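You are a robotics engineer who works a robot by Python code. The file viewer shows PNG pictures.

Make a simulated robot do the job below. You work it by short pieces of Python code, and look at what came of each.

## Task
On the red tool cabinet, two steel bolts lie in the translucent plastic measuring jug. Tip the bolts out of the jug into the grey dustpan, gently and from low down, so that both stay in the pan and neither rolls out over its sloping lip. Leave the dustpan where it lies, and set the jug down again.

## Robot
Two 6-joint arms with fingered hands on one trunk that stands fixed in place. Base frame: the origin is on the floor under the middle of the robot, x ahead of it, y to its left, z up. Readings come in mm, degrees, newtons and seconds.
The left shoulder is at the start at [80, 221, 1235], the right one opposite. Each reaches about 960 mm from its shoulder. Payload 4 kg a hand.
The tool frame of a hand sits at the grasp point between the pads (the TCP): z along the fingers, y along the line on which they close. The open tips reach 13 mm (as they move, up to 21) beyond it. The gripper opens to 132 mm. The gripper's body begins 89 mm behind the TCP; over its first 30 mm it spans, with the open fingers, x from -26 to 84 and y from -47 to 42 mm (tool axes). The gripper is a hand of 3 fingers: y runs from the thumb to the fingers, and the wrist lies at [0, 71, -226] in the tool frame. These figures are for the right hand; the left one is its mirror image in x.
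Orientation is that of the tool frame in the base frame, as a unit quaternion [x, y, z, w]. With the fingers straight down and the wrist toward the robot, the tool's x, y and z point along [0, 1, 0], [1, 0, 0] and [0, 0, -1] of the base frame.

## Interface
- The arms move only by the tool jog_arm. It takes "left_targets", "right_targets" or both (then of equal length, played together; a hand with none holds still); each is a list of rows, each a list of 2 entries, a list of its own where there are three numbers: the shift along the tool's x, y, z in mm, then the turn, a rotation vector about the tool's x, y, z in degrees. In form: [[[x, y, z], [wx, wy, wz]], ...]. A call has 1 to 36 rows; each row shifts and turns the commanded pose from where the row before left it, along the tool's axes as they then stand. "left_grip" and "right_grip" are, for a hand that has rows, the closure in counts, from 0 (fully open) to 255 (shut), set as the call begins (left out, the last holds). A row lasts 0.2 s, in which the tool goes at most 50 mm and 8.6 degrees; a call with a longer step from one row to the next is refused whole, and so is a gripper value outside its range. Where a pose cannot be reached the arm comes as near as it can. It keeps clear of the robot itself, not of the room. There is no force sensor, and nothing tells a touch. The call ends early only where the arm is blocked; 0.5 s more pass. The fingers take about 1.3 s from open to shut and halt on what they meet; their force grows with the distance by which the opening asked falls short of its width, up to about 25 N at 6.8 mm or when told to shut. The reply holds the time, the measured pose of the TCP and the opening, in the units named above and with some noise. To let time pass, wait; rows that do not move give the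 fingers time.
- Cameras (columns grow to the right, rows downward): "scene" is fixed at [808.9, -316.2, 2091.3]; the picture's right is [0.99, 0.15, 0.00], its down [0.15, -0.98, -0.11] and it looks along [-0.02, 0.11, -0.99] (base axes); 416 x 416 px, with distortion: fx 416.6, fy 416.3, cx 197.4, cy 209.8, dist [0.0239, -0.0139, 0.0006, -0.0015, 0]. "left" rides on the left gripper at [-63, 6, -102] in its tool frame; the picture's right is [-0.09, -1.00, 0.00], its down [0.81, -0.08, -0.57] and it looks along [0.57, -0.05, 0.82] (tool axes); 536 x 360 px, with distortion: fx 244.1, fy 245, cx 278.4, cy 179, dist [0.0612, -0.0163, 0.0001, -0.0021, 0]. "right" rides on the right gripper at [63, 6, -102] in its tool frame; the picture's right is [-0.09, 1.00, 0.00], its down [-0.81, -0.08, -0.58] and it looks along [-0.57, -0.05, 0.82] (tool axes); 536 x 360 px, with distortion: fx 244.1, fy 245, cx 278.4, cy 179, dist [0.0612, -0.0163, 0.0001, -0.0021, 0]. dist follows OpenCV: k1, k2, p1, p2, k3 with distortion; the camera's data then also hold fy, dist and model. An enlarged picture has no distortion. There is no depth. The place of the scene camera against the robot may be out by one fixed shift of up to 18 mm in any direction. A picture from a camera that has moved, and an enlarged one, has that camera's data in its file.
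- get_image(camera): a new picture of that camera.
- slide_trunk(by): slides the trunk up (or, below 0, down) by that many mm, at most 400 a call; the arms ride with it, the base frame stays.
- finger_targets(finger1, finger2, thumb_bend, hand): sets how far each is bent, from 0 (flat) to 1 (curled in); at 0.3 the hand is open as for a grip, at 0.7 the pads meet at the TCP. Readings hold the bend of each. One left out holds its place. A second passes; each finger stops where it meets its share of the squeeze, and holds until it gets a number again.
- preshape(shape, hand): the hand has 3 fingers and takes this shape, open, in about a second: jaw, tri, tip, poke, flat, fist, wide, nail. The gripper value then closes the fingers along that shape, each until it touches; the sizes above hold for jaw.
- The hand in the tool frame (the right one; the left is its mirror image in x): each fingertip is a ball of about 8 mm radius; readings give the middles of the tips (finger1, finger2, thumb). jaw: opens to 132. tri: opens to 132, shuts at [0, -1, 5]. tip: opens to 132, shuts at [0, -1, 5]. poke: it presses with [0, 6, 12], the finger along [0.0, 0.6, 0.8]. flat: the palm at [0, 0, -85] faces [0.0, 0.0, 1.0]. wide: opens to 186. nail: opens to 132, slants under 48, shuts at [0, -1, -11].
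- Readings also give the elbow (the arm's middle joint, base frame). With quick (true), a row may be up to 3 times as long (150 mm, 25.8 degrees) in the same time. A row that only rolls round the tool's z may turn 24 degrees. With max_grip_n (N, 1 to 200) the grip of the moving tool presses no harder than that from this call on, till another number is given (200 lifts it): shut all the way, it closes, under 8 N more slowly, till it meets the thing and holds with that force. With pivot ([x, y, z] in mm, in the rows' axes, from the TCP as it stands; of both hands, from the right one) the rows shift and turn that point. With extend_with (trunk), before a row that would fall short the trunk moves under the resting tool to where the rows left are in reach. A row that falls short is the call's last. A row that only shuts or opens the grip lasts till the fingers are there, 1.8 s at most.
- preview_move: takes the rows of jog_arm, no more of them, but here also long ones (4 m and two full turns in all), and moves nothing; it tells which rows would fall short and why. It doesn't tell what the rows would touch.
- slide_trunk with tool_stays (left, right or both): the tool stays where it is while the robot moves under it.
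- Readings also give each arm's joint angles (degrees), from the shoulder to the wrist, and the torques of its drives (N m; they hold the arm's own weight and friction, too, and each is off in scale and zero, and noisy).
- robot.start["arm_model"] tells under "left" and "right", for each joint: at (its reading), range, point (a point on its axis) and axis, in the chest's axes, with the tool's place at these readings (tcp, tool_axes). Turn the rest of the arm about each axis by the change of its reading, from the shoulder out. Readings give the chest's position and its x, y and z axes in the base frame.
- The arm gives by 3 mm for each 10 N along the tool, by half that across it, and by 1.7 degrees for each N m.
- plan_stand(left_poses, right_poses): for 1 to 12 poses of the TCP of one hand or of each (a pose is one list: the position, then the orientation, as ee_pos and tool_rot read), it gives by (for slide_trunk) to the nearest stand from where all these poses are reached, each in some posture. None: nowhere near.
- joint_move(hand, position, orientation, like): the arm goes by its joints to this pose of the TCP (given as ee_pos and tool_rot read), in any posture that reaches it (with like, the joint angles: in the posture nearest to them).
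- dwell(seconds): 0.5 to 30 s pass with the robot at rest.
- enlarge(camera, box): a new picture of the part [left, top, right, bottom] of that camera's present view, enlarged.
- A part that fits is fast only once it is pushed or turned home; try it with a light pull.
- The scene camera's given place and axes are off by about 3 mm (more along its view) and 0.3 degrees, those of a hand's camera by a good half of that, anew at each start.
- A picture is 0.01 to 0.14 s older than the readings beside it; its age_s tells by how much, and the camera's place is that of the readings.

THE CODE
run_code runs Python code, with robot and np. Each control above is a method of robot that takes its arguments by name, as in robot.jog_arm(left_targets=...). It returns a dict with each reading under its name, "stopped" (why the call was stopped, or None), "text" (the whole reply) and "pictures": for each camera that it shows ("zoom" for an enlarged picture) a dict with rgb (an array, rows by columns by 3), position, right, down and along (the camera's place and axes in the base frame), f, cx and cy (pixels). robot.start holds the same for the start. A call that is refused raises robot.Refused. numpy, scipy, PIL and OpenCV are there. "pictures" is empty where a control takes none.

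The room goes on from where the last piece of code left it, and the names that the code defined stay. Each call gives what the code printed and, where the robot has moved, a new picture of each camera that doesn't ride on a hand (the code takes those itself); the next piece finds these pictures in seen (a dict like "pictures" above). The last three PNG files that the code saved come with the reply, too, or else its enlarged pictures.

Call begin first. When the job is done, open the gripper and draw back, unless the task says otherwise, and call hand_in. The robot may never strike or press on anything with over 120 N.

Request:
begin()

```text
The code runs in /workdir/runs/start0.
time_s: 0.0
left_ee_pos: [573.6, 400.7, 703.8]
left_tool_rot: [0.685, 0.685, 0.224, 0.104]
left_finger_gap: 131.9
left_shape: jaw
left_bend: [0.3, 0.3, 0.3]
left_fingertips: [[-11.6, 73.9, 5.0], [12.1, 73.7, 4.3], [-0.1, -75.1, 3.9]]
left_joint angles: [17.2, 15.0, 0.0, 90.2, -13.5, -114.7, -18.5]
left_joint torques: [0.06, 13.26, 0.53, 7.52, -0.15, 0.08, -0.03]
left_elbow: [205.8, 257.0, 884.2]
right_ee_pos: [262.2, -218.9, 1354.6]
right_tool_rot: [0.707, 0.708, 0.0, 0.0]
right_finger_gap: 131.7
right_shape: jaw
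right_bend: [0.3, 0.3, 0.3]
right_fingertips: [[12.4, 74.5, 4.9], [-11.9, 74.3, 4.8], [0.8, -74.8, 3.5]]
right_joint angles: [-0.6, 88.3, 0.0, 119.9, -0.5, 111.9, 0.3]
right_joint torques: [-0.59, 16.38, -0.01, -2.94, 0.04, -0.53, 0.05]
right_elbow: [456.4, -215.5, 1261.4]
trunk travel left (down, up): [-487.0, 353.0]
chest position: [4.2, -0.4, 1235.0]
chest axes: [[1.0, -0.0002, -0.0028], [0.0002, 1.0, -0.0003], [0.0028, 0.0003, 1.0]]
at 0 s; pictures: scene
```

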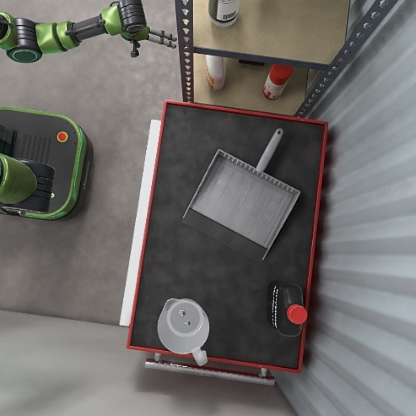

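```python
import numpy as np, cv2
from PIL import Image
print(robot.start.keys())
print(robot.start['arm_model'])
print({k:v for k,v in robot.start['pictures']['scene'].items() if k!='rgb'})
def save(p,name,s=1):
    im=Image.fromarray(p['rgb'])
    if s!=1: im=im.resize((int(im.width*s),int(im.height*s)),Image.LANCZOS)
    im.save(name)
z1=robot.enlarge(camera='scene',box=[140,280,230,370]); save(z1['pictures']['zoom'],'z1.png')
print({k:(v if k!='rgb' else v.shape) for k,v in z1['pictures']['zoom'].items()})
z2=robot.enlarge(camera='scene',box=[170,120,320,270]); save(z2['pictures']['zoom'],'z2.png')
r=robot.get_image(camera='right'); save(r['pictures']['right'],'r.png',2)
```

```text
dict_keys(['stopped', 'text', 'time_s', 'left_ee_pos', 'left_tool_rot', 'left_finger_gap', 'left_shape', 'left_bend', 'left_fingertips', 'left_joint angles', 'left_joint torques', 'left_elbow', 'right_ee_pos', 'right_tool_rot', 'right_finger_gap', 'right_shape', 'right_bend', 'right_fingertips', 'right_joint angles', 'right_joint torques', 'right_elbow', 'trunk travel left (down, up)', 'chest position', 'chest axes', 'pictures', 'arm_model'])
{'left': {'at': [17.19, 15.05, 0.0, 90.17, -13.46, -114.73, -18.46], 'range': [[-107.0, 107.0], [-66.0, 124.0], [0.0, 0.0], [2.0, 147.0], [-164.0, 164.0], [-115.0, 115.0], [-172.0, 172.0]], 'point': [[76.3, 220.4, 104.0], [76.5, 220.4, 0.4], [104.8, 229.1, -108.1], [205.6, 260.1, -351.5], [316.0, 294.3, -359.0], [530.2, 360.6, -297.3], [514.5, 371.2, -364.7]], 'axis': [[-0.0028, -0.0003, 1.0], [0.2955, -0.9553, 0.0005], [0.0, 0.0, 0.0], [0.2955, -0.9553, 0.0005], [-0.9211, -0.2851, -0.2652], [0.3464, -0.9109, -0.224], [0.2239, -0.1516, 0.9627]], 'slides': [False, False, False, False, False, False, False], 'tcp': [569.8, 400.5, -527.0], 'tool_axes':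 [[-0.0401, 0.9856, 0.1645], [0.8899, -0.0396, 0.4544], [0.4544, 0.1646, -0.8755]]}, 'right': {'at': [-0.63, 88.29, 0.0, 119.91, -0.46, 111.93, 0.32], 'range': [[-107.0, 107.0], [-66.0, 124.0], [0.0, 0.0], [2.0, 147.0], [-164.0, 164.0], [-115.0, 115.0], [-172.0, 172.0]], 'point': [[76.3, -221.3, 103.9], [76.5, -221.3, 0.3], [189.0, -220.0, -2.8], [452.4, -217.1, 28.1], [433.8, -217.4, 142.4], [323.4, -218.7, 347.1], [278.6, -218.6, 293.2]], 'axis': [[0.0028, 0.0003, -1.0], [0.011, -0.9999, -0.0003], [0.0, 0.0, 0.0], [0.011, -0.9999, -0.0003], [-0.4749, -0.0055, 0.88], [0.004, -1.0, -0.0041], [-0.639, 0.0006, -0.7692]], 'slides': [False, False, False, False, False, False, False], 'tcp': [253.8, -218.5, 121.1], 'tool_axes': [[0.0003, 1.0, 0.0006], [1.0, -0.0003, 0.0049], [0.0049, 0.0006, -1.0]]}}
{'position': array([ 808.9, -316.2, 2091.3]), 'right': array([0.989 , 0.1478, 0.    ]), 'down': array([ 0.147 , -0.9834, -0.1063]), 'along': array([-0.0157,  0.1051, -0.9943]), 'f': 416.6, 'cx': 197.4, 'cy': 209.8, 'fy': 416.3, 'dist': array([ 0.0239, -0.0139,  0.0006, -0.0015,  0.    ]), 'model': 'radial', 'age_s': 0.1}
{'position': array([ 808.9, -316.2, 2091.3]), 'right': array([0.989 , 0.1478, 0.    ]), 'down': array([ 0.147 , -0.9834, -0.1063]), 'along': array([-0.0157,  0.1051, -0.9943]), 'f': 1928.8, 'cx': 265.0, 'cy': -324.1, 'age_s': 0.1, 'rgb': (416, 416, 3)}
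at 0 s; pictures: z1.png, z2.png, r.png
```

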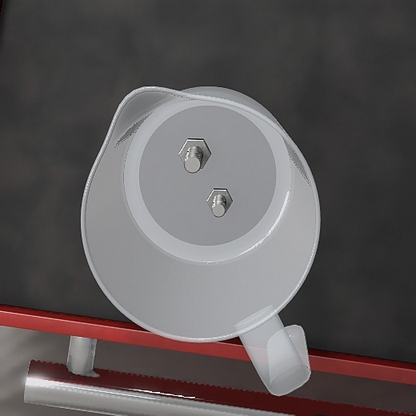

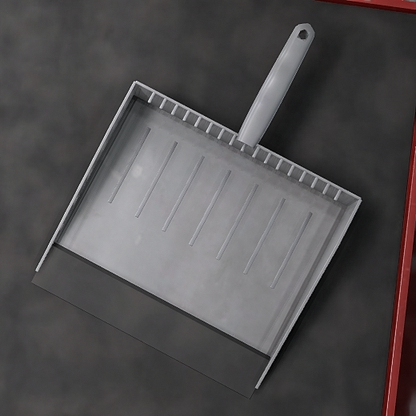

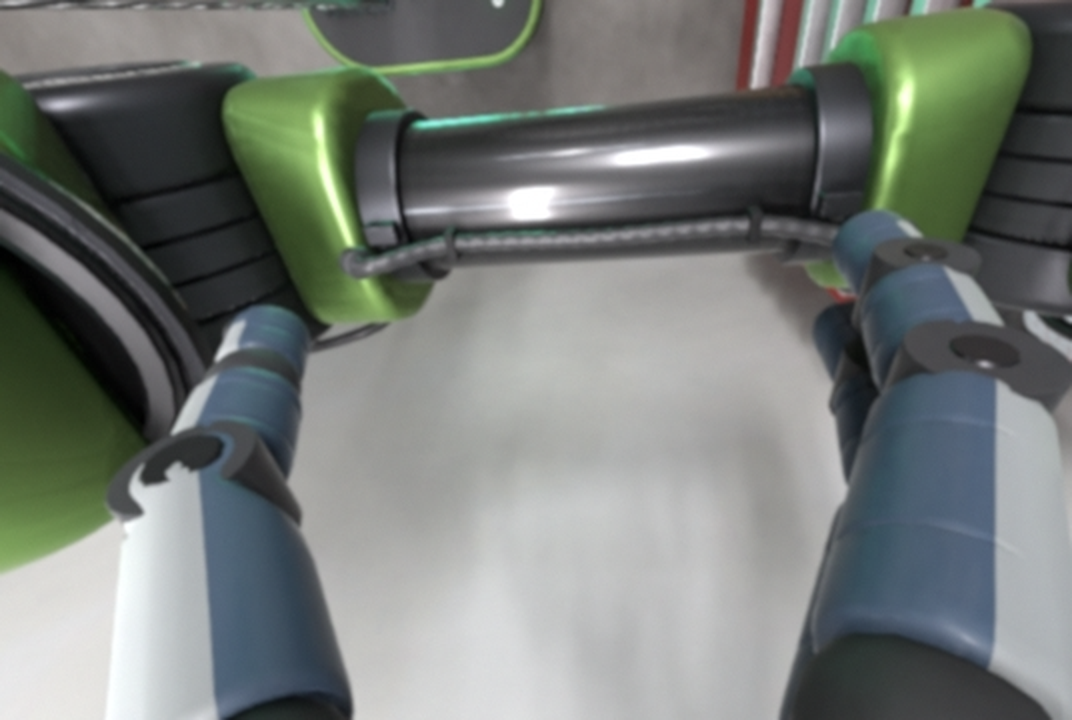

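```python
l=robot.get_image(camera='left'); save(l['pictures']['left'],'l.png',2)
s=robot.get_image(camera='scene'); save(s['pictures']['scene'],'s.png',2.5)
z=robot.enlarge(camera='scene',box=[0,200,216,416]); save(z['pictures']['zoom'],'z.png',2)
print(l['text'])
```

```text
taken
at 0 s; pictures: l.png, s.png, z.png
```

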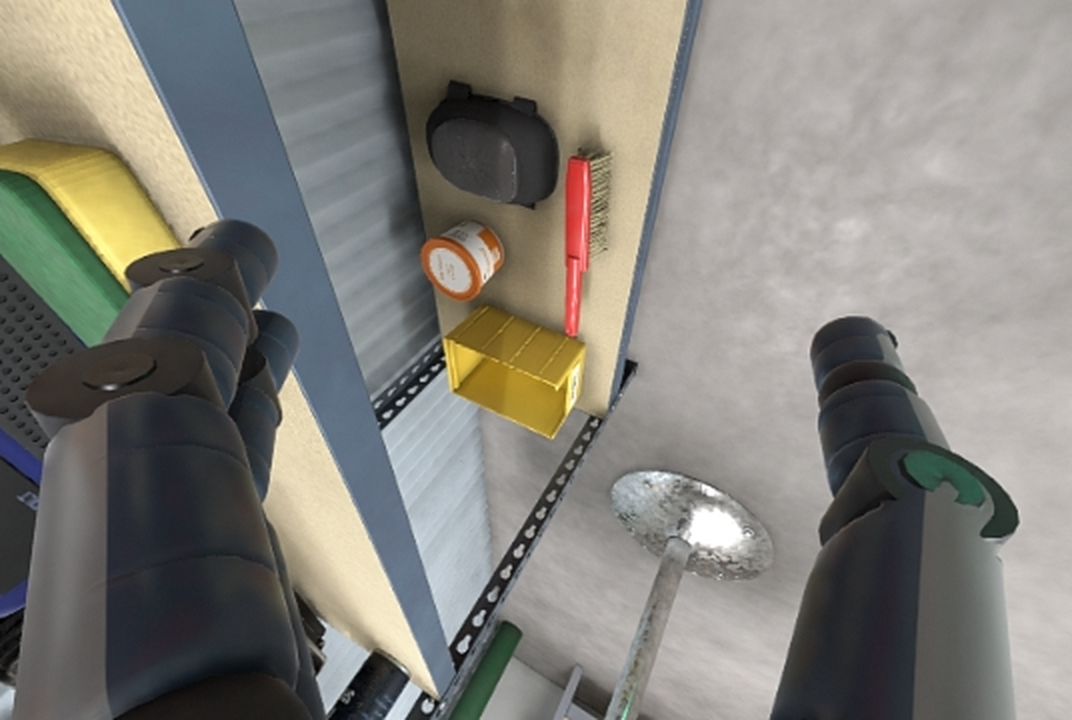

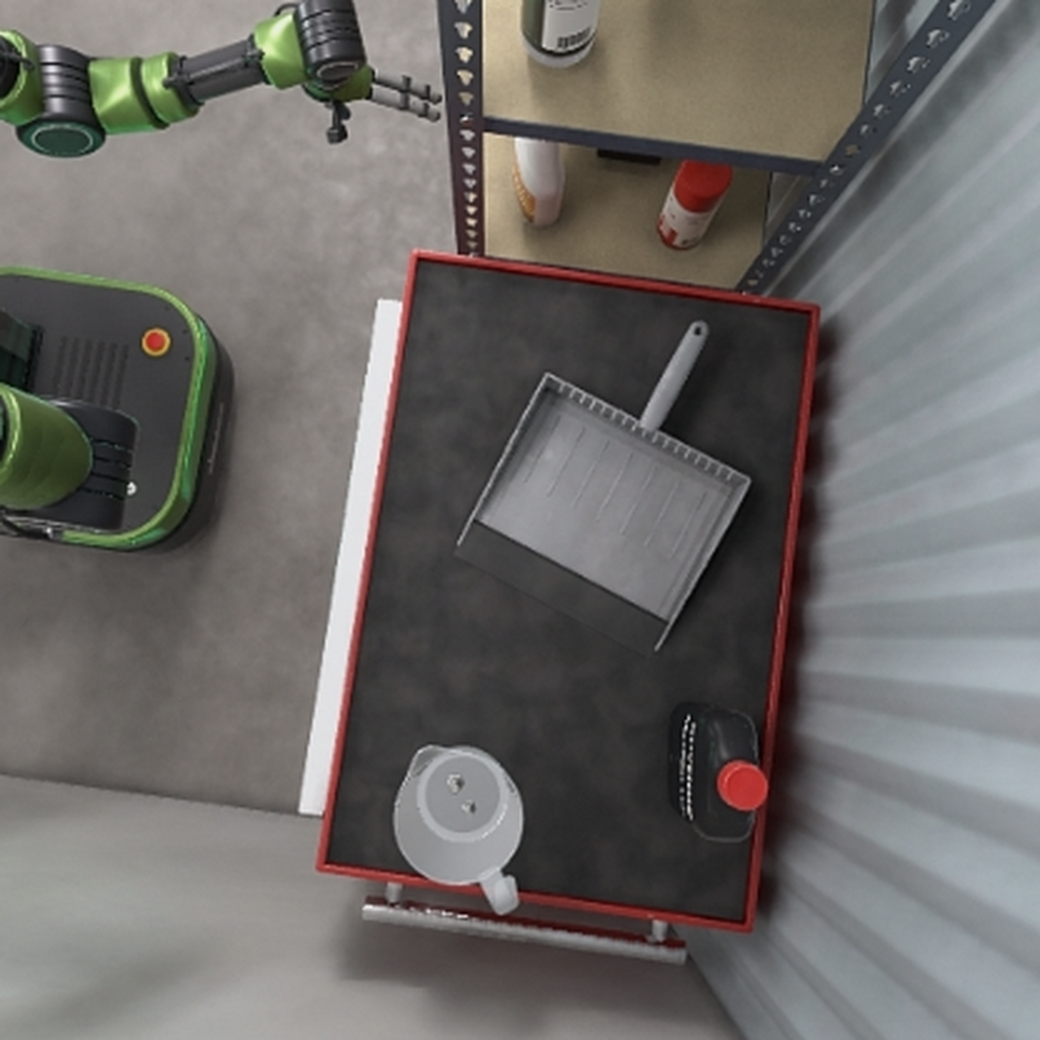

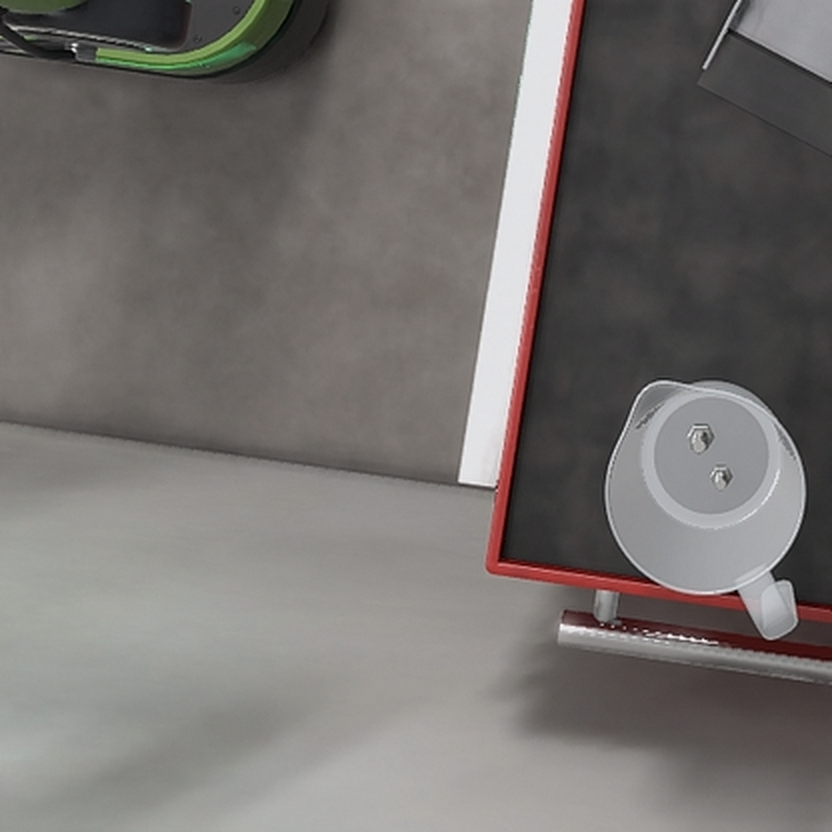

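```python
from scipy.spatial.transform import Rotation as Rot
np.set_printoptions(precision=1,suppress=True,linewidth=150)
def ray(p,u,v):
    f=p['f']; fy=p.get('fy',f)
    if 'dist' in p and p['dist'] is not None:
        K=np.array([[f,0,p['cx']],[0,fy,p['cy']],[0,0,1.]])
        x,y=cv2.undistortPoints(np.array([[[u,v]]],float),K,np.array(p['dist'],float))[0,0]
    else:
        x,y=(u-p['cx'])/f,(v-p['cy'])/fy
    d=x*np.array(p['right'])+y*np.array(p['down'])+np.array(p['along'])
    return np.array(p['position'],float),d/np.linalg.norm(d)
def onz(p,u,v,z):
    o,d=ray(p,u,v); return o+d*(z-o[2])/d[2]
def proj(p,P):
    P=np.atleast_2d(P)-np.array(p['position'])
    c=np.stack([P@np.array(p['right']),P@np.array(p['down']),P@np.array(p['along'])],1)
    f=p['f']; fy=p.get('fy',f)
    K=np.array([[f,0,p['cx']],[0,fy,p['cy']],[0,0,1.]])
    D=np.array(p['dist'],float) if 'dist' in p else np.zeros(5)
    return cv2.projectPoints(c.astype(float),np.zeros(3),np.zeros(3),K,D)[0][:,0]
def tri(obs):
    A=np.zeros((3,3));b=np.zeros(3)
    rs=[ray(*o) for o in obs]
    for o,d in rs:
        M=np.eye(3)-np.outer(d,d);A+=M;b+=M@o
    P=np.linalg.solve(A,b)
    return P,[float(np.linalg.norm(np.cross(P-o,d))) for o,d in rs]
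S0=s['pictures']['scene']
print('wall', onz(S0,0,310,0), onz(S0,119,325,0))
for zt in (850,950,1000):
    print(zt)
    for n,(u,v) in dict(c1=(413,250),c2=(820,305),c3=(752,932),c4=(317,868),jug=(460,795),bottle=(712,770),pan1=(455,553),pan2=(655,655),pan3=(750,480),pan4=(548,374)).items():
        print(n,onz(S0,u/2.5,v/2.5,zt),end='; ')
    print()
```

```text
wall [-104.7 -724.7    0. ] [ 481. -712.    0.]
850
c1 [641.1 136.9 850. ]; c2 [1144.8  141.6  850. ]; c3 [1152.1 -605.8  850. ]; c4 [ 647.1 -609.3  850. ]; jug [ 797.7 -504.1  850. ]; bottle [1084.3 -432.4  850. ]; pan1 [ 748.9 -225.7  850. ]; pan2 [1001.1 -310.3  850. ]; pan3 [1086.7  -86.   850. ]; pan4 [827.7   7.2 850. ]; 
950
c1 [654.6 100.4 950. ]; c2 [1117.7  104.7  950. ]; c3 [1124.4 -582.5  950. ]; c4 [ 660.2 -585.7  950. ]; jug [ 798.6 -489.   950. ]; bottle [1062.1 -423.   950. ]; pan1 [ 753.7 -233.   950. ]; pan2 [ 985.6 -310.8  950. ]; pan3 [1064.3 -104.5  950. ]; pan4 [826.2 -18.9 950. ]; 
1000
c1 [ 661.4   82.1 1000. ]; c2 [1104.2   86.3 1000. ]; c3 [1110.6 -570.8 1000. ]; c4 [ 666.7 -573.9 1000. ]; jug [ 799.1 -481.4 1000. ]; bottle [1051.  -418.3 1000. ]; pan1 [ 756.1 -236.6 1000. ]; pan2 [ 977.9 -311.  1000. ]; pan3 [1053.1 -113.8 1000. ]; pan4 [ 825.4  -31.9 1000. ];
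at 0 s; pictures: none, as the robot has not moved
```

```python
from scipy.optimize import least_squares
AM=robot.start['arm_model']['right']
state=robot.start
def fk(q,st=None):
    st=st or state
    C=np.array(st['chest position'],float); A=np.array(st['chest axes'],float).T
    R=np.eye(3);t=np.zeros(3);pts=[]
    for i in range(7):
        p=np.array(AM['point'][i]);a=np.array(AM['axis'][i])
        pts.append(R@p+t)
        if np.linalg.norm(a)<.5: continue
        Ri=Rot.from_rotvec(a/np.linalg.norm(a)*np.radians(q[i]-AM['at'][i])).as_matrix()
        t=t+R@(p-Ri@p);R=R@Ri
    P=R@np.array(AM['tcp'])+t; T=R@np.array(AM['tool_axes']).T
    return C+A@P, Rot.from_matrix(A@T).as_matrix(), np.array([C+A@x for x in pts])
idx=[0,1,3,4,5,6]
lo=np.array([AM['range'][i][0] for i in idx]);hi=np.array([AM['range'][i][1] for i in idx])
def ik(P,R,q0,st=None):
    def full(x):
        q=np.zeros(7);q[idx]=x;return q
    def res(x):
        p,r,_=fk(full(x),st)
        return np.r_[p-P,Rot.from_matrix(r@R.T).as_rotvec()*300]
    s=least_squares(res,np.clip(np.array(q0,float)[idx],lo+.01,hi-.01),bounds=(lo,hi))
    return full(s.x),np.linalg.norm(s.fun)
def ikall(P,R,st=None):
    out=[]
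    for a in (-120,-40,40,120):
        for b in (-70,70):
            for c in (-100,0,100):
                q,e=ik(P,R,[15,50,0,70,a,b,c],st)
                if e<1 and not any(np.abs(q-o).max()<2 for o in out): out.append(q)
    return out
def side(psi,pitch=0,roll=0):
    # hand pointing to azimuth psi, pitched down, camera on top; roll about tool z
    ps,pi=np.radians([psi,pitch])
    z=np.array([np.cos(ps)*np.cos(pi),np.sin(ps)*np.cos(pi),-np.sin(pi)])
    y=np.array([np.sin(ps),-np.cos(ps),0]);x=np.cross(y,z)
    return np.c_[x,y,z]@Rot.from_rotvec([0,0,np.radians(roll)]).as_matrix()
p,R,pts=fk(state['right_joint angles']);print(p,pts)
for P,R in [([600,-400,1250],side(0,10)),([600,-400,1200],side(-10,0)),([797,-495,1060],side(0,0)),([797,-495,1060],side(15,15)),([880,-230,1070],side(-19,10,-110))]:
    print(P)
    for q in ikall(np.array(P,float),R): print('  ',q,fk(q)[2][[3,5]].ravel())
```

```text
[ 258.2 -218.9 1355.6] [[  80.7 -221.7 1338.8]
 [  80.7 -221.7 1235.2]
 [ 193.1 -220.5 1231.8]
 [ 456.6 -217.8 1262. ]
 [ 438.4 -218.  1376.3]
 [ 328.5 -219.2 1581.3]
 [ 283.5 -219.  1527.6]]
[600, -400, 1250]
   [  40.    39.     0.   126.5 -101.2   95.   -97.9] [ 284.2 -392.1  967.5  377.7 -470.6 1289.2]
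   [ 40.   39.    0.  126.5  78.8 -95.   82.1] [ 284.1 -392.2  967.6  377.8 -470.7 1289.2]
[600, -400, 1200]
   [  36.2   22.5    0.   133.4 -111.9   80.5 -112.3] [ 225.  -327.3  903.3  365.5 -430.4 1200. ]
   [ 36.2  22.5   0.  133.3  68.1 -80.5  67.7] [ 224.9 -327.4  903.3  365.5 -430.5 1200. ]
[797, -495, 1060]
   [  35.    39.4    0.    72.2  -95.6   76.1 -157.7] [ 299.6 -375.   969.4  571.3 -565.7 1060.1]
   [ 35.   39.4   0.   72.2  84.4 -76.1  22.3] [ 299.6 -375.1  969.4  571.4 -565.7 1060. ]
[797, -495, 1060]
   [  37.2   53.2    0.    56.2  -99.8   96.7 -151.7] [ 337.9 -416.9 1040.7  604.7 -619.7 1118.5]
   [ 37.2  53.2   0.   56.2  80.2 -96.7  28.2] [ 337.8 -416.9 1040.7  604.8 -619.7 1118.4]
[880, -230, 1070]
   [ -7.8  48.9   0.   74.6 -29.3 -90.1   7.1] [ 385.4 -179.9 1017.3  688.7 -138.6 1174.6]
at 0 s; pictures: none, as the robot has not moved
```

```python
def upd(r):
    global state
    if 'right_ee_pos' in r: state=r
    return r
def pose(st=None):
    st=st or state
    return np.array(st['right_ee_pos'],float),Rot.from_quat(st['right_tool_rot']).as_matrix()
def brief(r=None):
    r=r or state
    print('t',r['time_s'],'stopped',r['stopped'],'pos',r['right_ee_pos'],'rot',r['right_tool_rot'],'gap',r['right_finger_gap'],'q',r['right_joint angles'],'chest',r['chest position'])
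views={}
def look(name,s=2):
    p=robot.get_image(camera='right')['pictures']['right'];views[name]=p;save(p,name+'.png',s);return p
try:
    r=upd(robot.joint_move(hand='right',position=[580,-400,1260],orientation=Rot.from_matrix(side(0,10)).as_quat().tolist(),like=[40,39,0,126,79,-95,82]))
    print(r['text']);look('v1')
except robot.Refused as e: print('refused',e)
```

```text
refused it found no way there; nothing moved
at 0 s; pictures: scene
```

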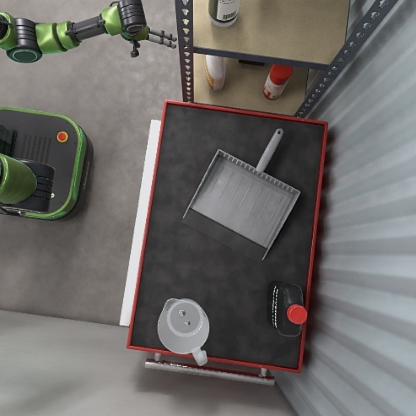

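```python
q0=np.array(state['right_joint angles'])
way=[q0,np.array([10,62,0,112,0,60,0.]),np.array([15,40,0,112,0,10,0.]),np.array([25,35,0,118,20,-45,25.]),np.array([40,39,0,128,79,-92,82.])]
for a,b in zip(way[:-1],way[1:]):
    for t in np.linspace(0,1,4):
        p,R,pts=fk(a+(b-a)*t);print(p,'z',R[:,2].round(2).tolist(),'elbow',pts[3],'wrist',pts[5])
    print()
```

```text
[ 258.2 -218.9 1355.6] z [0.0, 0.0, -1.0] elbow [ 456.6 -217.8 1262. ] wrist [ 328.5 -219.2 1581.3]
[ 223.6 -228.1 1378.5] z [-0.48, 0.03, -0.88] elbow [ 455.9 -240.9 1204.3] wrist [ 393.5 -237.8 1542.7]
[ 224.  -237.4 1429.1] z [-0.84, 0.1, -0.54] elbow [ 444.9 -263.  1147.4] wrist [ 450.5 -263.7 1491.5]
[ 270.2 -255.1 1483.6] z [-0.98, 0.17, -0.07] elbow [ 424.3 -282.3 1092.6] wrist [ 496.7 -295.2 1428.7]

[ 270.2 -255.1 1483.6] z [-0.98, 0.17, -0.07] elbow [ 424.3 -282.3 1092.6] wrist [ 496.7 -295.2 1428.7]
[ 331.3 -273.5 1516.9] z [-0.92, 0.19, 0.34] elbow [ 401.8 -288.  1049.2] wrist [ 515.2 -311.5 1373.2]
[ 415.9 -301.2 1523.1] z [-0.7, 0.17, 0.69] elbow [ 374.  -291.2 1008.9] wrist [ 526.  -327.4 1315.5]
[ 510.8 -337.  1492.1] z [-0.36, 0.1, 0.93] elbow [ 341.6 -291.6  972.3] wrist [ 529.1 -341.9 1256.4]

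[ 510.8 -337.  1492.1] z [-0.36, 0.1, 0.93] elbow [ 341.6 -291.6  972.3] wrist [ 529.1 -341.9 1256.4]
[ 560.6 -401.6 1478.3] z [-0.1, -0.13, 0.99] elbow [ 329.7 -304.2  964.5] wrist [ 512.4 -364.8 1249.8]
[ 607.8 -453.5 1439.6] z [0.2, -0.32, 0.93] elbow [ 317.1 -315.6  957. ] wrist [ 494.4 -386.1 1243.4]
[ 644.8 -488.4 1379.6] z [0.48, -0.46, 0.75] elbow [ 303.8 -325.7  949.7] wrist [ 475.2 -405.7 1237.2]

[ 644.8 -488.4 1379.6] z [0.48, -0.46, 0.75] elbow [ 303.8 -325.7  949.7] wrist [ 475.2 -405.7 1237.2]
[ 652.6 -491.4 1347.4] z [0.73, -0.49, 0.48] elbow [ 299.6 -348.   955.5] wrist [ 442.5 -430.7 1257.4]
[ 641.5 -452.3 1310.7] z [0.93, -0.3, 0.19] elbow [ 293.  -370.3  961.5] wrist [ 407.6 -450.7 1275.8]
[ 596.2 -396.5 1267.9] z [0.99, -0.01, -0.11] elbow [ 284.1 -392.3  967.6] wrist [ 371.3 -465.6 1292.3]
at 0 s; pictures: none, as the robot has not moved
```

```python
def jm(q):
    p,R,_=fk(q)
    r=upd(robot.joint_move(hand='right',position=p.tolist(),orientation=Rot.from_matrix(R).as_quat().tolist(),like=list(map(float,q))))
    brief(r);return r
try:
    for q in way[1:]:
        r=jm(q)
        if r['stopped']: break
    look('v1')
except robot.Refused as e: print('refused',e)
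```

```text
refused it found no way there; nothing moved
at 0 s; pictures: scene
```

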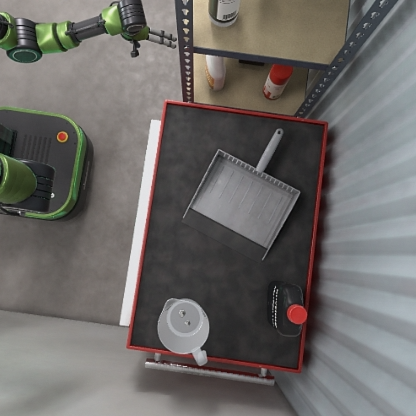

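```python
def rows_from(poses,P0=None,R0=None):
    if P0 is None: P0,R0=pose()
    rows=[]
    for P,R in poses:
        rows.append([(R0.T@(P-P0)).tolist(),np.degrees(Rot.from_matrix(R0.T@R).as_rotvec()).tolist()])
        P0,R0=P,R
    return rows
def jpath(qs,n):
    out=[]
    for a,b in zip(qs[:-1],qs[1:]):
        for t in np.linspace(0,1,n+1)[1:]:
            p,R,_=fk(a+(b-a)*t);out.append((p,R))
    return out
p0,R0,_=fk(q0)
rows=rows_from(jpath(way[:3],12),p0,R0)
print(np.abs(np.array(rows)).max(0))
print(robot.preview_move(right_targets=rows)['text'])
```

```text
[[ 3.2 17.  22.2]
 [ 7.2  0.9  0.8]]
every row is in reach
right fingertips at the last pose, as now bent (base frame): [[448.0, -306.0, 1468.0], [441.0, -329.0, 1468.0], [578.0, -353.0, 1522.0]]
at 0 s; pictures: scene
```

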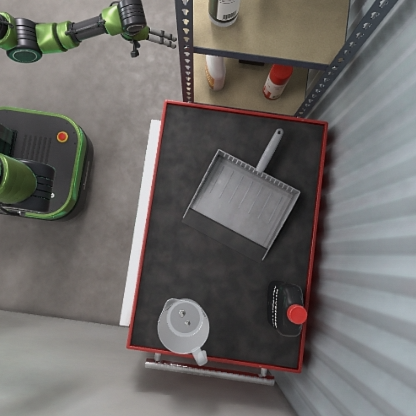

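```python
r=upd(robot.jog_arm(right_targets=rows));brief(r)
```

```text
t 6.0 stopped None pos [511.6, -335.1, 1492.2] rot [-0.151, -0.114, 0.597, 0.779] gap 131.7 q [15.0, 39.8, 0.0, 112.7, -0.6, 9.4, 0.5] chest [4.2, -0.9, 1235.0]
at 6 s; pictures: scene
```

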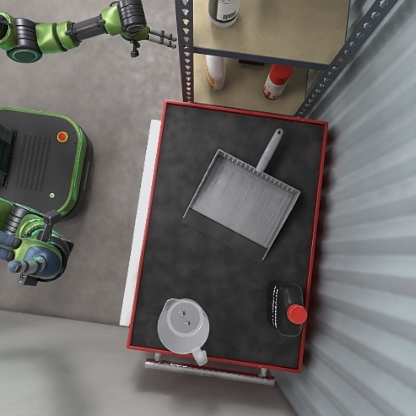

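```python
try:
    for q in way[3:]:
        r=jm(q)
        if r['stopped']: break
    look('v1')
except robot.Refused as e: print('refused',e)
```

```text
t 7.9 stopped None pos [644.2, -488.9, 1378.5] rot [0.353, -0.023, 0.719, 0.599] gap 131.7 q [25.4, 35.0, 0.0, 118.5, 20.3, -45.5, 25.0] chest [3.6, -0.9, 1235.6]
t 9.9 stopped None pos [595.3, -398.0, 1268.1] rot [0.745, -0.01, 0.667, -0.002] gap 131.7 q [40.4, 39.0, 0.0, 128.4, 79.3, -92.0, 82.3] chest [3.4, -1.1, 1235.6]
at 10 s; pictures: scene, v1.png
```

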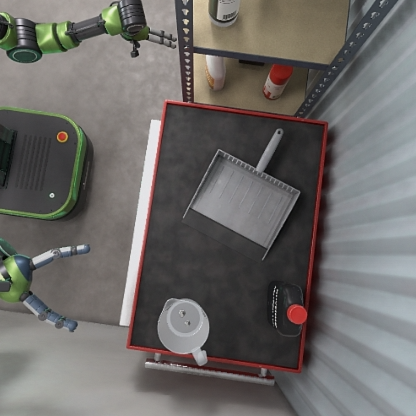

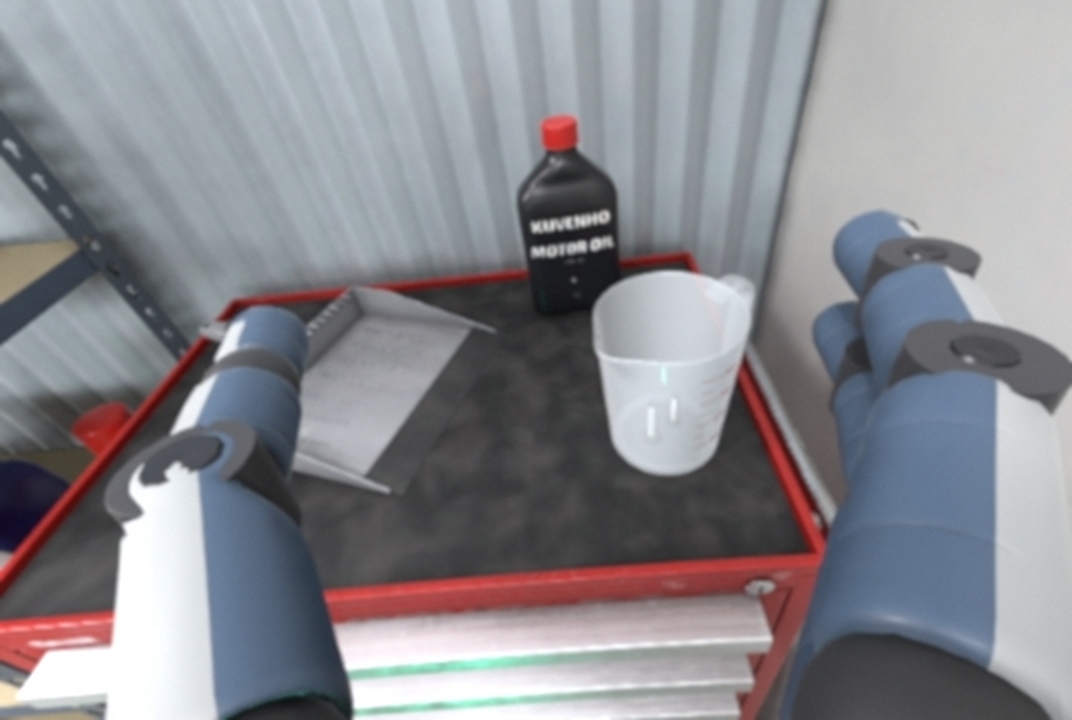

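```python
def zoom(name,box,cam='right',s=1):
    p=robot.enlarge(camera=cam,box=box)['pictures']['zoom'];views[name]=p;save(p,name+'.png',s);print(name,p['rgb'].shape,p['f'],p['cx'],p['cy']);return p
zoom('j1',[275,125,395,245],s=2.5)
zoom('p1',[130,130,260,260],s=2.5)
```

```text
j1 (357, 536, 3) 732.3 99.8 160.8
p1 (357, 536, 3) 677.4 494.3 134.9
at 10 s; pictures: j1.png, p1.png
```

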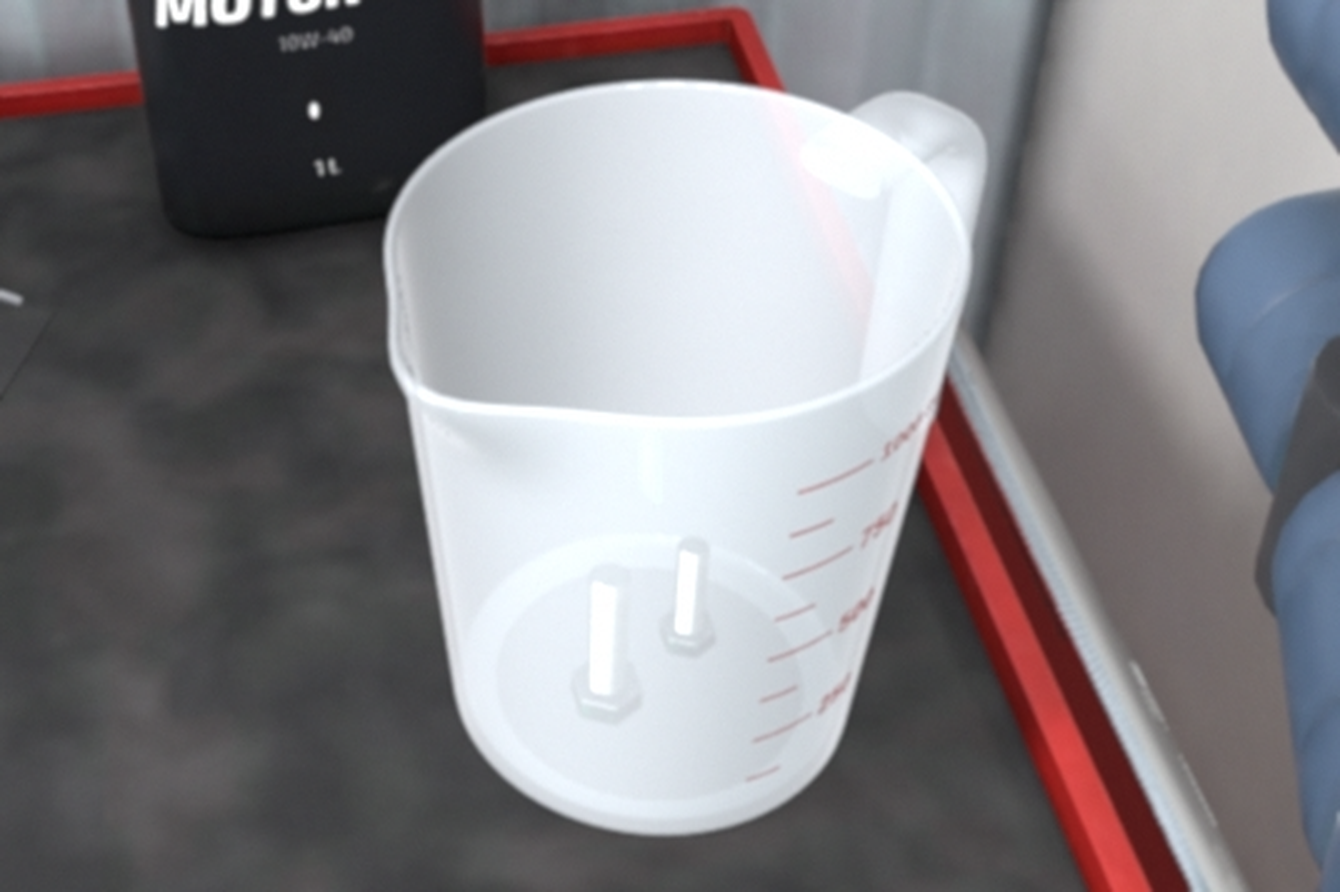

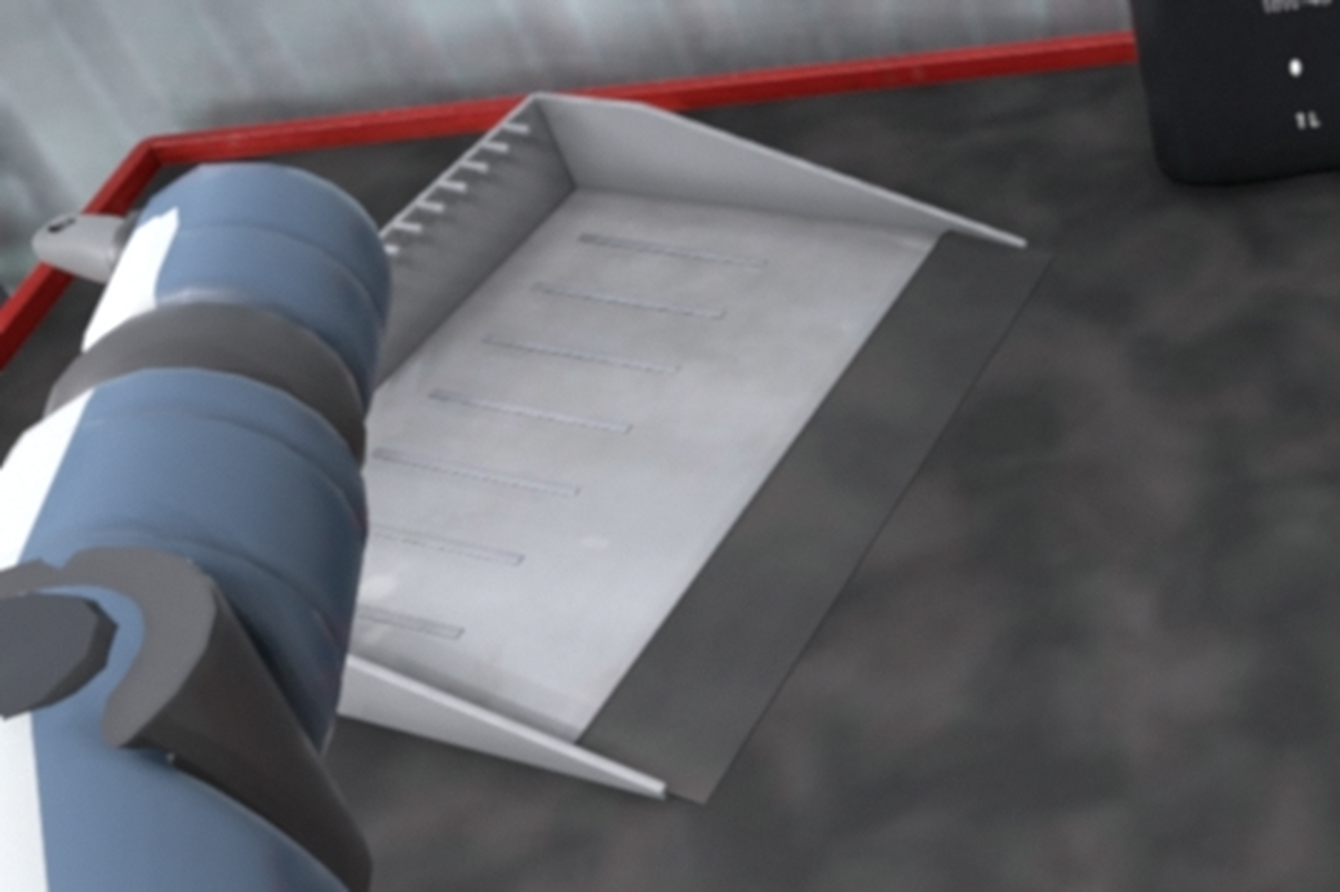

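```python
from scipy.spatial.transform import Slerp
def lin(P1,R1,P0=None,R0=None,step=30,ang=5,n=None,ease=False):
    if P0 is None: P0,R0=pose()
    P1=np.array(P1,float)
    a=np.degrees(Rot.from_matrix(R0.T@R1).magnitude())
    n=n or max(1,int(np.ceil(max(np.linalg.norm(P1-P0)/step,a/ang)*(1.5 if ease else 1))))
    sl=Slerp([0,1],Rot.from_matrix([R0,R1]))
    ts=np.linspace(0,1,n+1)[1:]
    if ease: ts=3*ts**2-2*ts**3
    return [(P0+(P1-P0)*t,sl(min(t,1)).as_matrix()) for t in ts]
def run(poses,start=None,**kw):
    P0,R0=start if start is not None else pose()
    rows=rows_from(poses,P0,R0)
    for i in range(0,len(rows),36):
        r=upd(robot.jog_arm(right_targets=rows[i:i+36],**kw))
        if r['stopped']: print(r['text']);break
    brief(r);return r
def prev(poses):
    print(robot.preview_move(right_targets=rows_from(poses)[:36])['text'])
ps=lin([640,-130,1270],side(-10,15));prev(ps)
run(ps);look('v2')
```

```text
every row is in reach
right fingertips at the last pose, as now bent (base frame): [[635.0, -203.0, 1280.0], [628.0, -202.0, 1257.0], [656.0, -55.0, 1269.0]]
t 12.5 stopped None pos [640.6, -127.4, 1269.2] rot [0.792, -0.067, 0.605, 0.056] gap 131.7 q [-10.6, 43.8, 0.0, 134.4, 20.3, -100.1, 99.0] chest [3.3, 0.3, 1234.9]
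at 12 s; pictures: scene, v2.png
```

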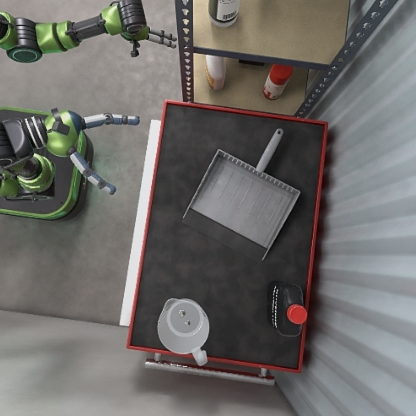

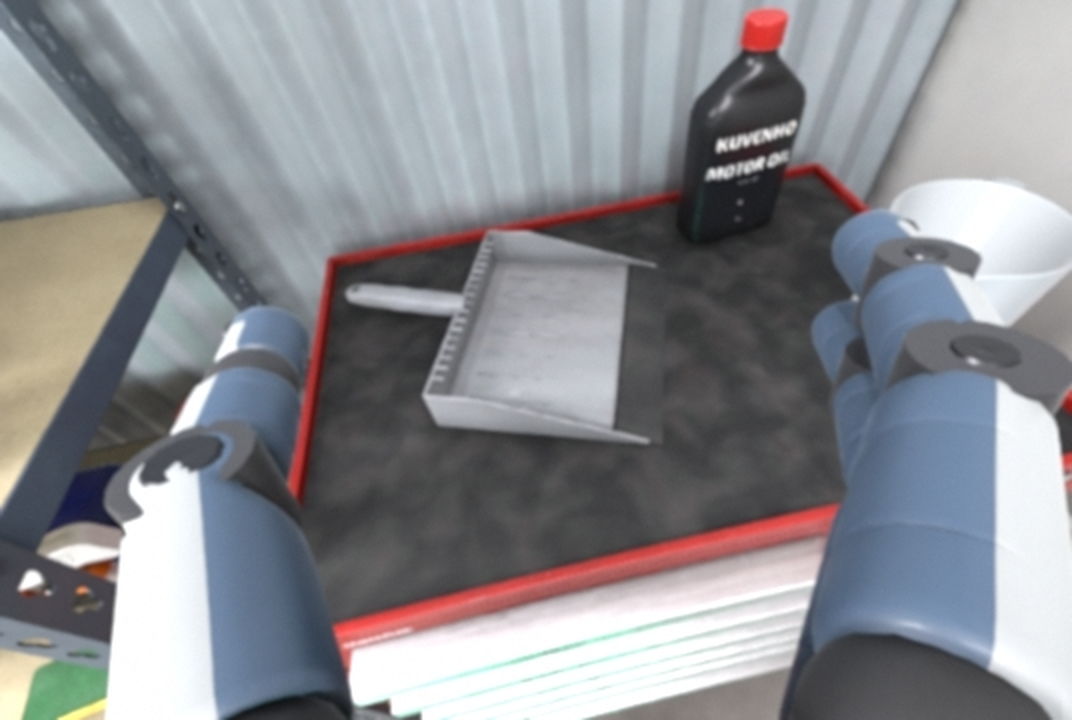

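```python
zoom('p2',[200,105,345,230],s=2.5)
zoom('ps',[170,135,310,275],cam='scene',s=2.5)
zoom('js',[150,288,230,368],cam='scene',s=2.5)
```

```text
p2 (357, 536, 3) 703.3 284.2 211.2
ps (416, 416, 3) 1237.5 81.4 222.3
js (416, 416, 3) 2168.6 246.2 -406.0
at 12 s; pictures: p2.png, ps.png, js.png
```

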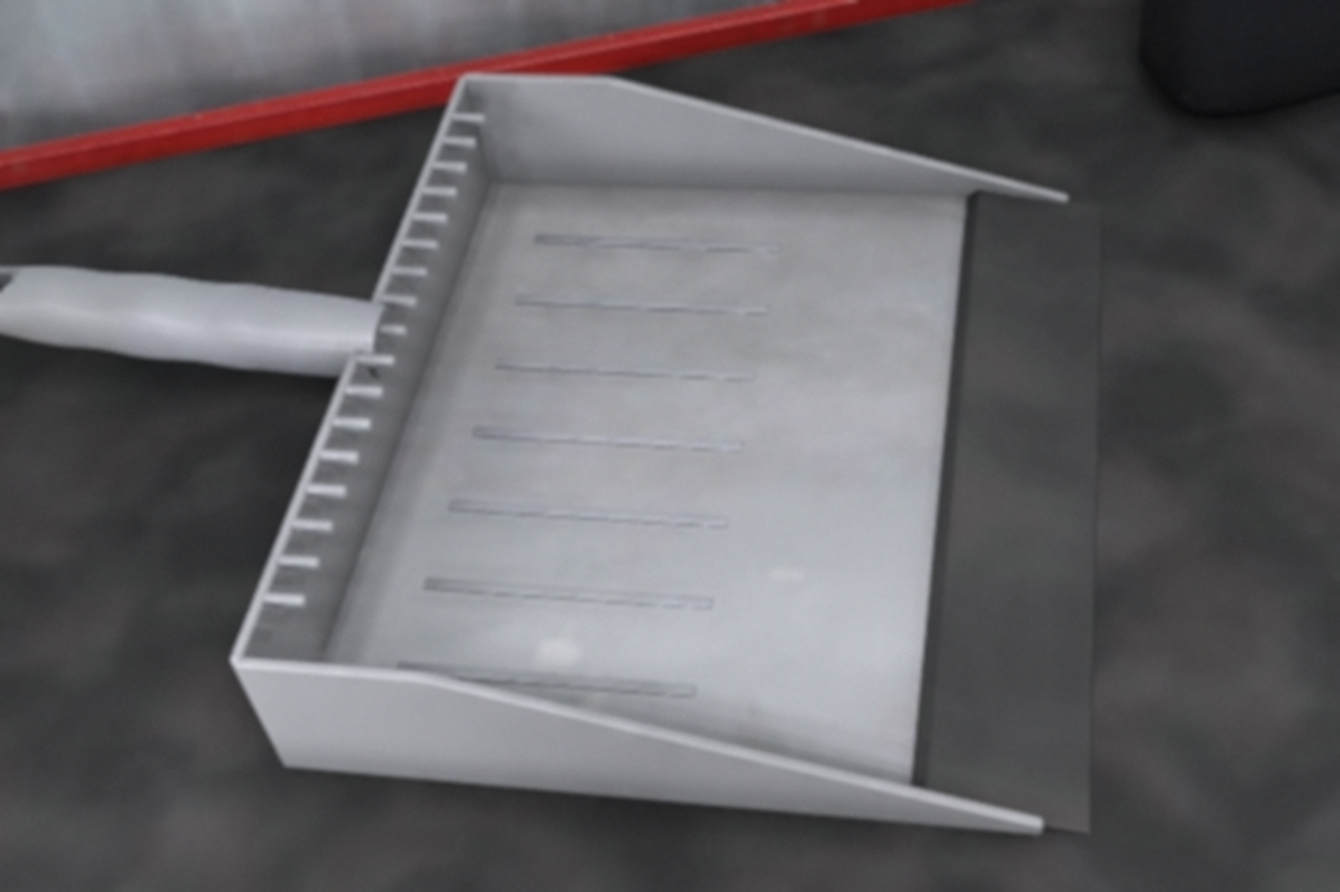

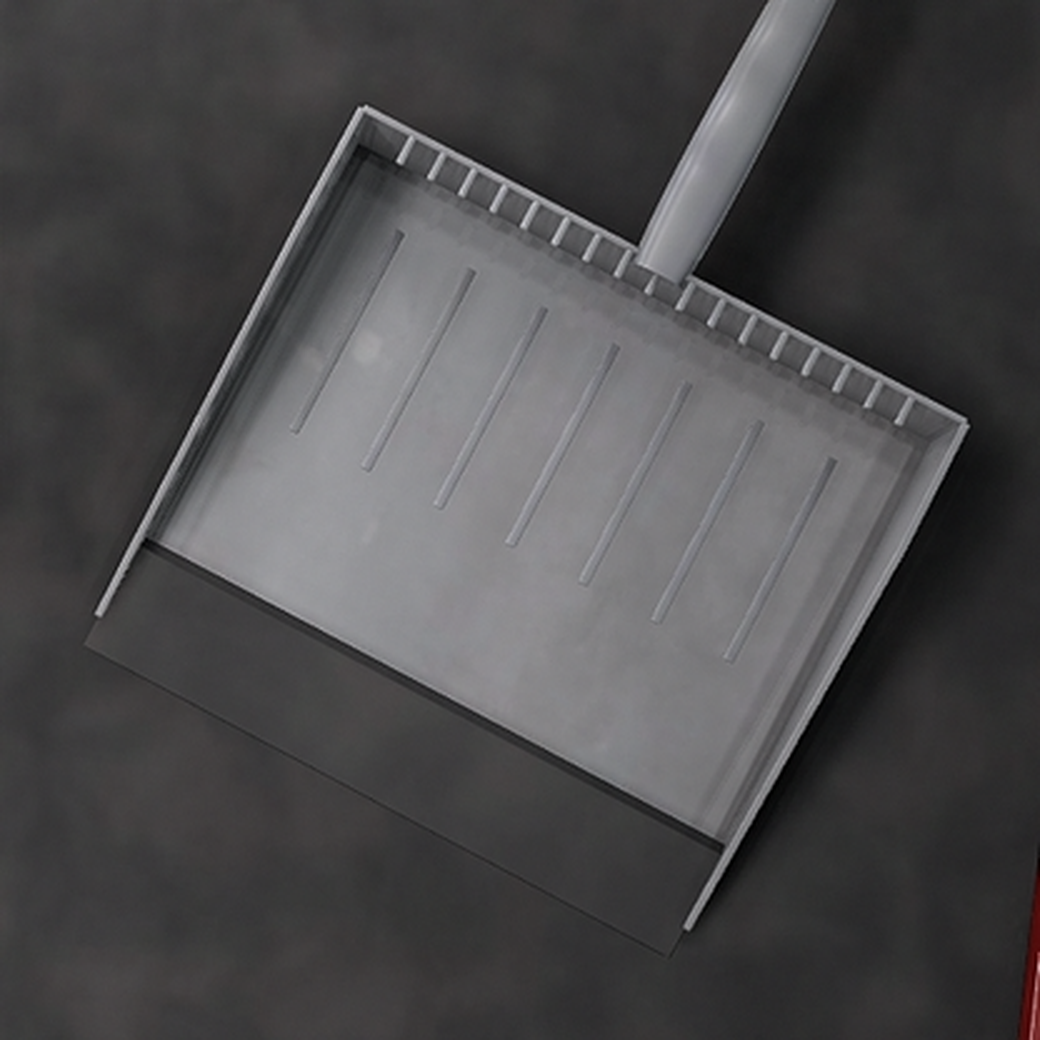

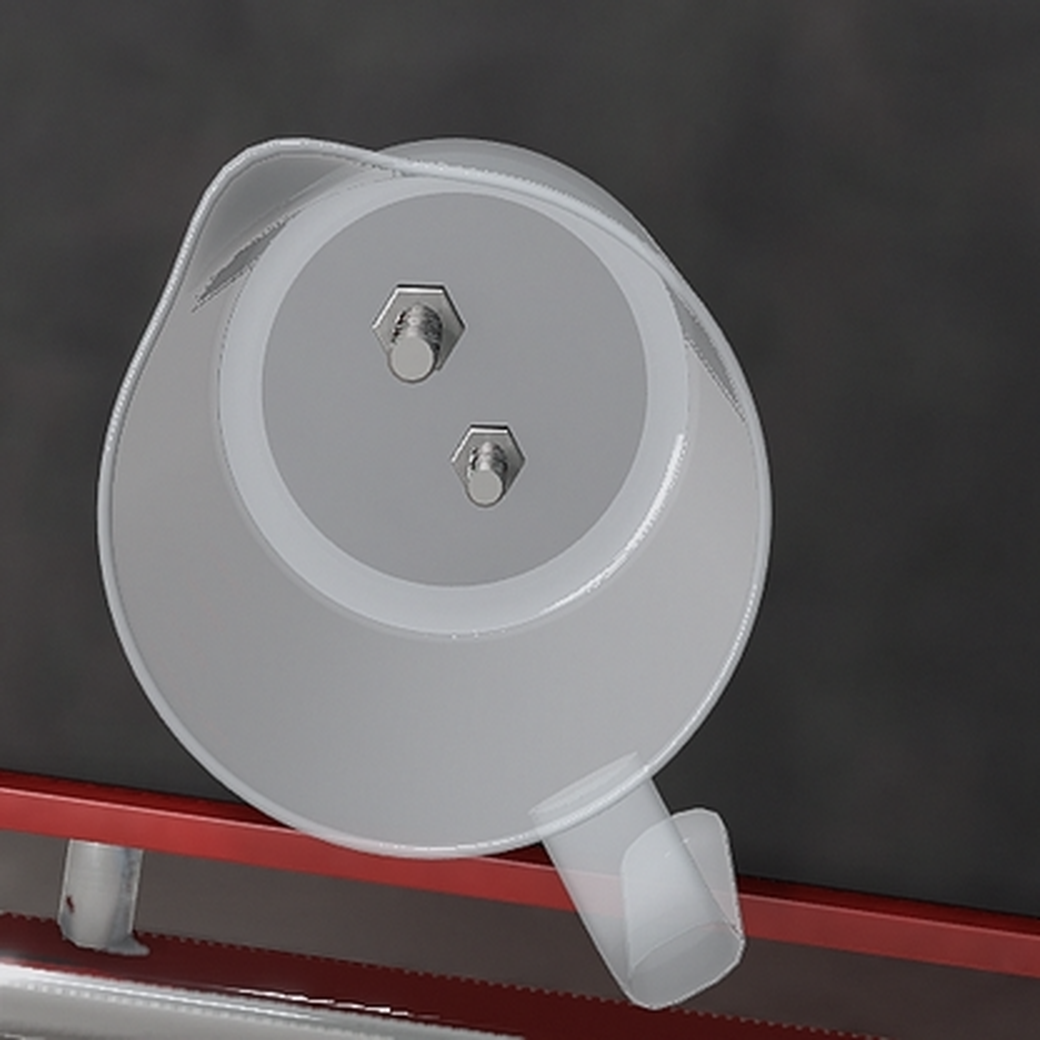

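```python
def U(name,u,v,s=2.5): return (views[name],(u+.5)/s-.5,(v+.5)/s-.5)
pts={
'lipN':dict(p1=(705,803),p2=(1089,833),ps=(84,644)),
'lipF':dict(p1=(1054,257),p2=(1102,208),ps=(670,957)),
'tipN':dict(p1=(664,790),p2=(1042,822),ps=(99,614)),
'tipF':dict(p1=(1025,243),p2=(1067,198),ps=(688,929)),
'backF':dict(p1=(536,94),p2=(464,75),ps=(968,423)),
'backN':dict(p2=(233,658),ps=(362,106)),
'rib1':dict(p1=(463,632),p2=(695,691),ps=(294,431)),
'rib2':dict(p1=(523,559),p2=(713,603),ps=(366,469)),
'rib3':dict(p1=(578,491),p2=(728,522),ps=(438,507)),
'rib4':dict(p1=(630,428),p2=(742,446),ps=(511,545)),
'rib6':dict(p1=(722,314),p2=(767,311),ps=(656,622)),
'rib7':dict(p1=(766,263),p2=(778,249),ps=(728,660)),
'rib7b':dict(p1=(581,238),p2=(536,239),ps=(833,459)),
'rib4b':dict(p1=(431,395),p2=(475,432),ps=(615,345)),
}
H={}
for k,d in pts.items():
    if 'p1' in d:
        P,e=tri([U('p1',*d['p1']),U('p2',*d['p2'])]);H[k]=P
        o,dd=ray(*U('ps',*d['ps']));Q=o+dd*((P[2]-o[2])/dd[2])
        print(k,P,np.round(e,1),'scene-hand',Q-P)
def fitshift(x):
    out=[]
    for k,P in H.items():
        o,dd=ray(*U('ps',*pts[k]['ps']));out+=list(np.cross(P-o-x,dd))
    return out+[x[2]*.05]
sh=least_squares(fitshift,np.zeros(3)).x;print(sh)
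```

```text
lipN [ 765.2 -222.6  960.9] [0.4 0.4] scene-hand [-13.  -12.5   0. ]
lipF [ 990.  -305.1  960.6] [0.1 0.1] scene-hand [-10.4 -11.   -0. ]
tipN [ 769.  -211.4  963.8] [0.1 0.1] scene-hand [-12.9 -12.2   0. ]
tipF [ 995.4 -294.5  963.8] [0.3 0.3] scene-hand [-11.1 -10.7  -0. ]
backF [1066.4 -104.2 1006.5] [0.2 0.2] scene-hand [-14.  -10.3   0. ]
rib1 [ 831.5 -134.   963.1] [0.5 0.5] scene-hand [-14.6 -12.1   0. ]
rib2 [ 859.1 -144.6  963.7] [0.3 0.3] scene-hand [-13.9 -11.6   0. ]
rib3 [ 886.9 -154.8  963.9] [0.3 0.3] scene-hand [-13.6 -11.5   0. ]
rib4 [ 915.1 -165.   963.7] [0.3 0.3] scene-hand [-13.4 -11.2   0. ]
rib6 [ 970.7 -185.2  964. ] [0.5 0.5] scene-hand [-12.7 -11.3   0. ]
rib7 [1000.2 -195.5  962.6] [0.4 0.4] scene-hand [-14.1 -10.8   0. ]
rib7b [1028.1 -116.7  963.1] [0. 0.] scene-hand [-13.5 -10.4  -0. ]
rib4b [943.  -85.8 963.6] [0.2 0.2] scene-hand [-13.5 -11.    0. ]
[13.3 11.5 -2.2]
at 12 s; pictures: none, as the robot has not moved
```

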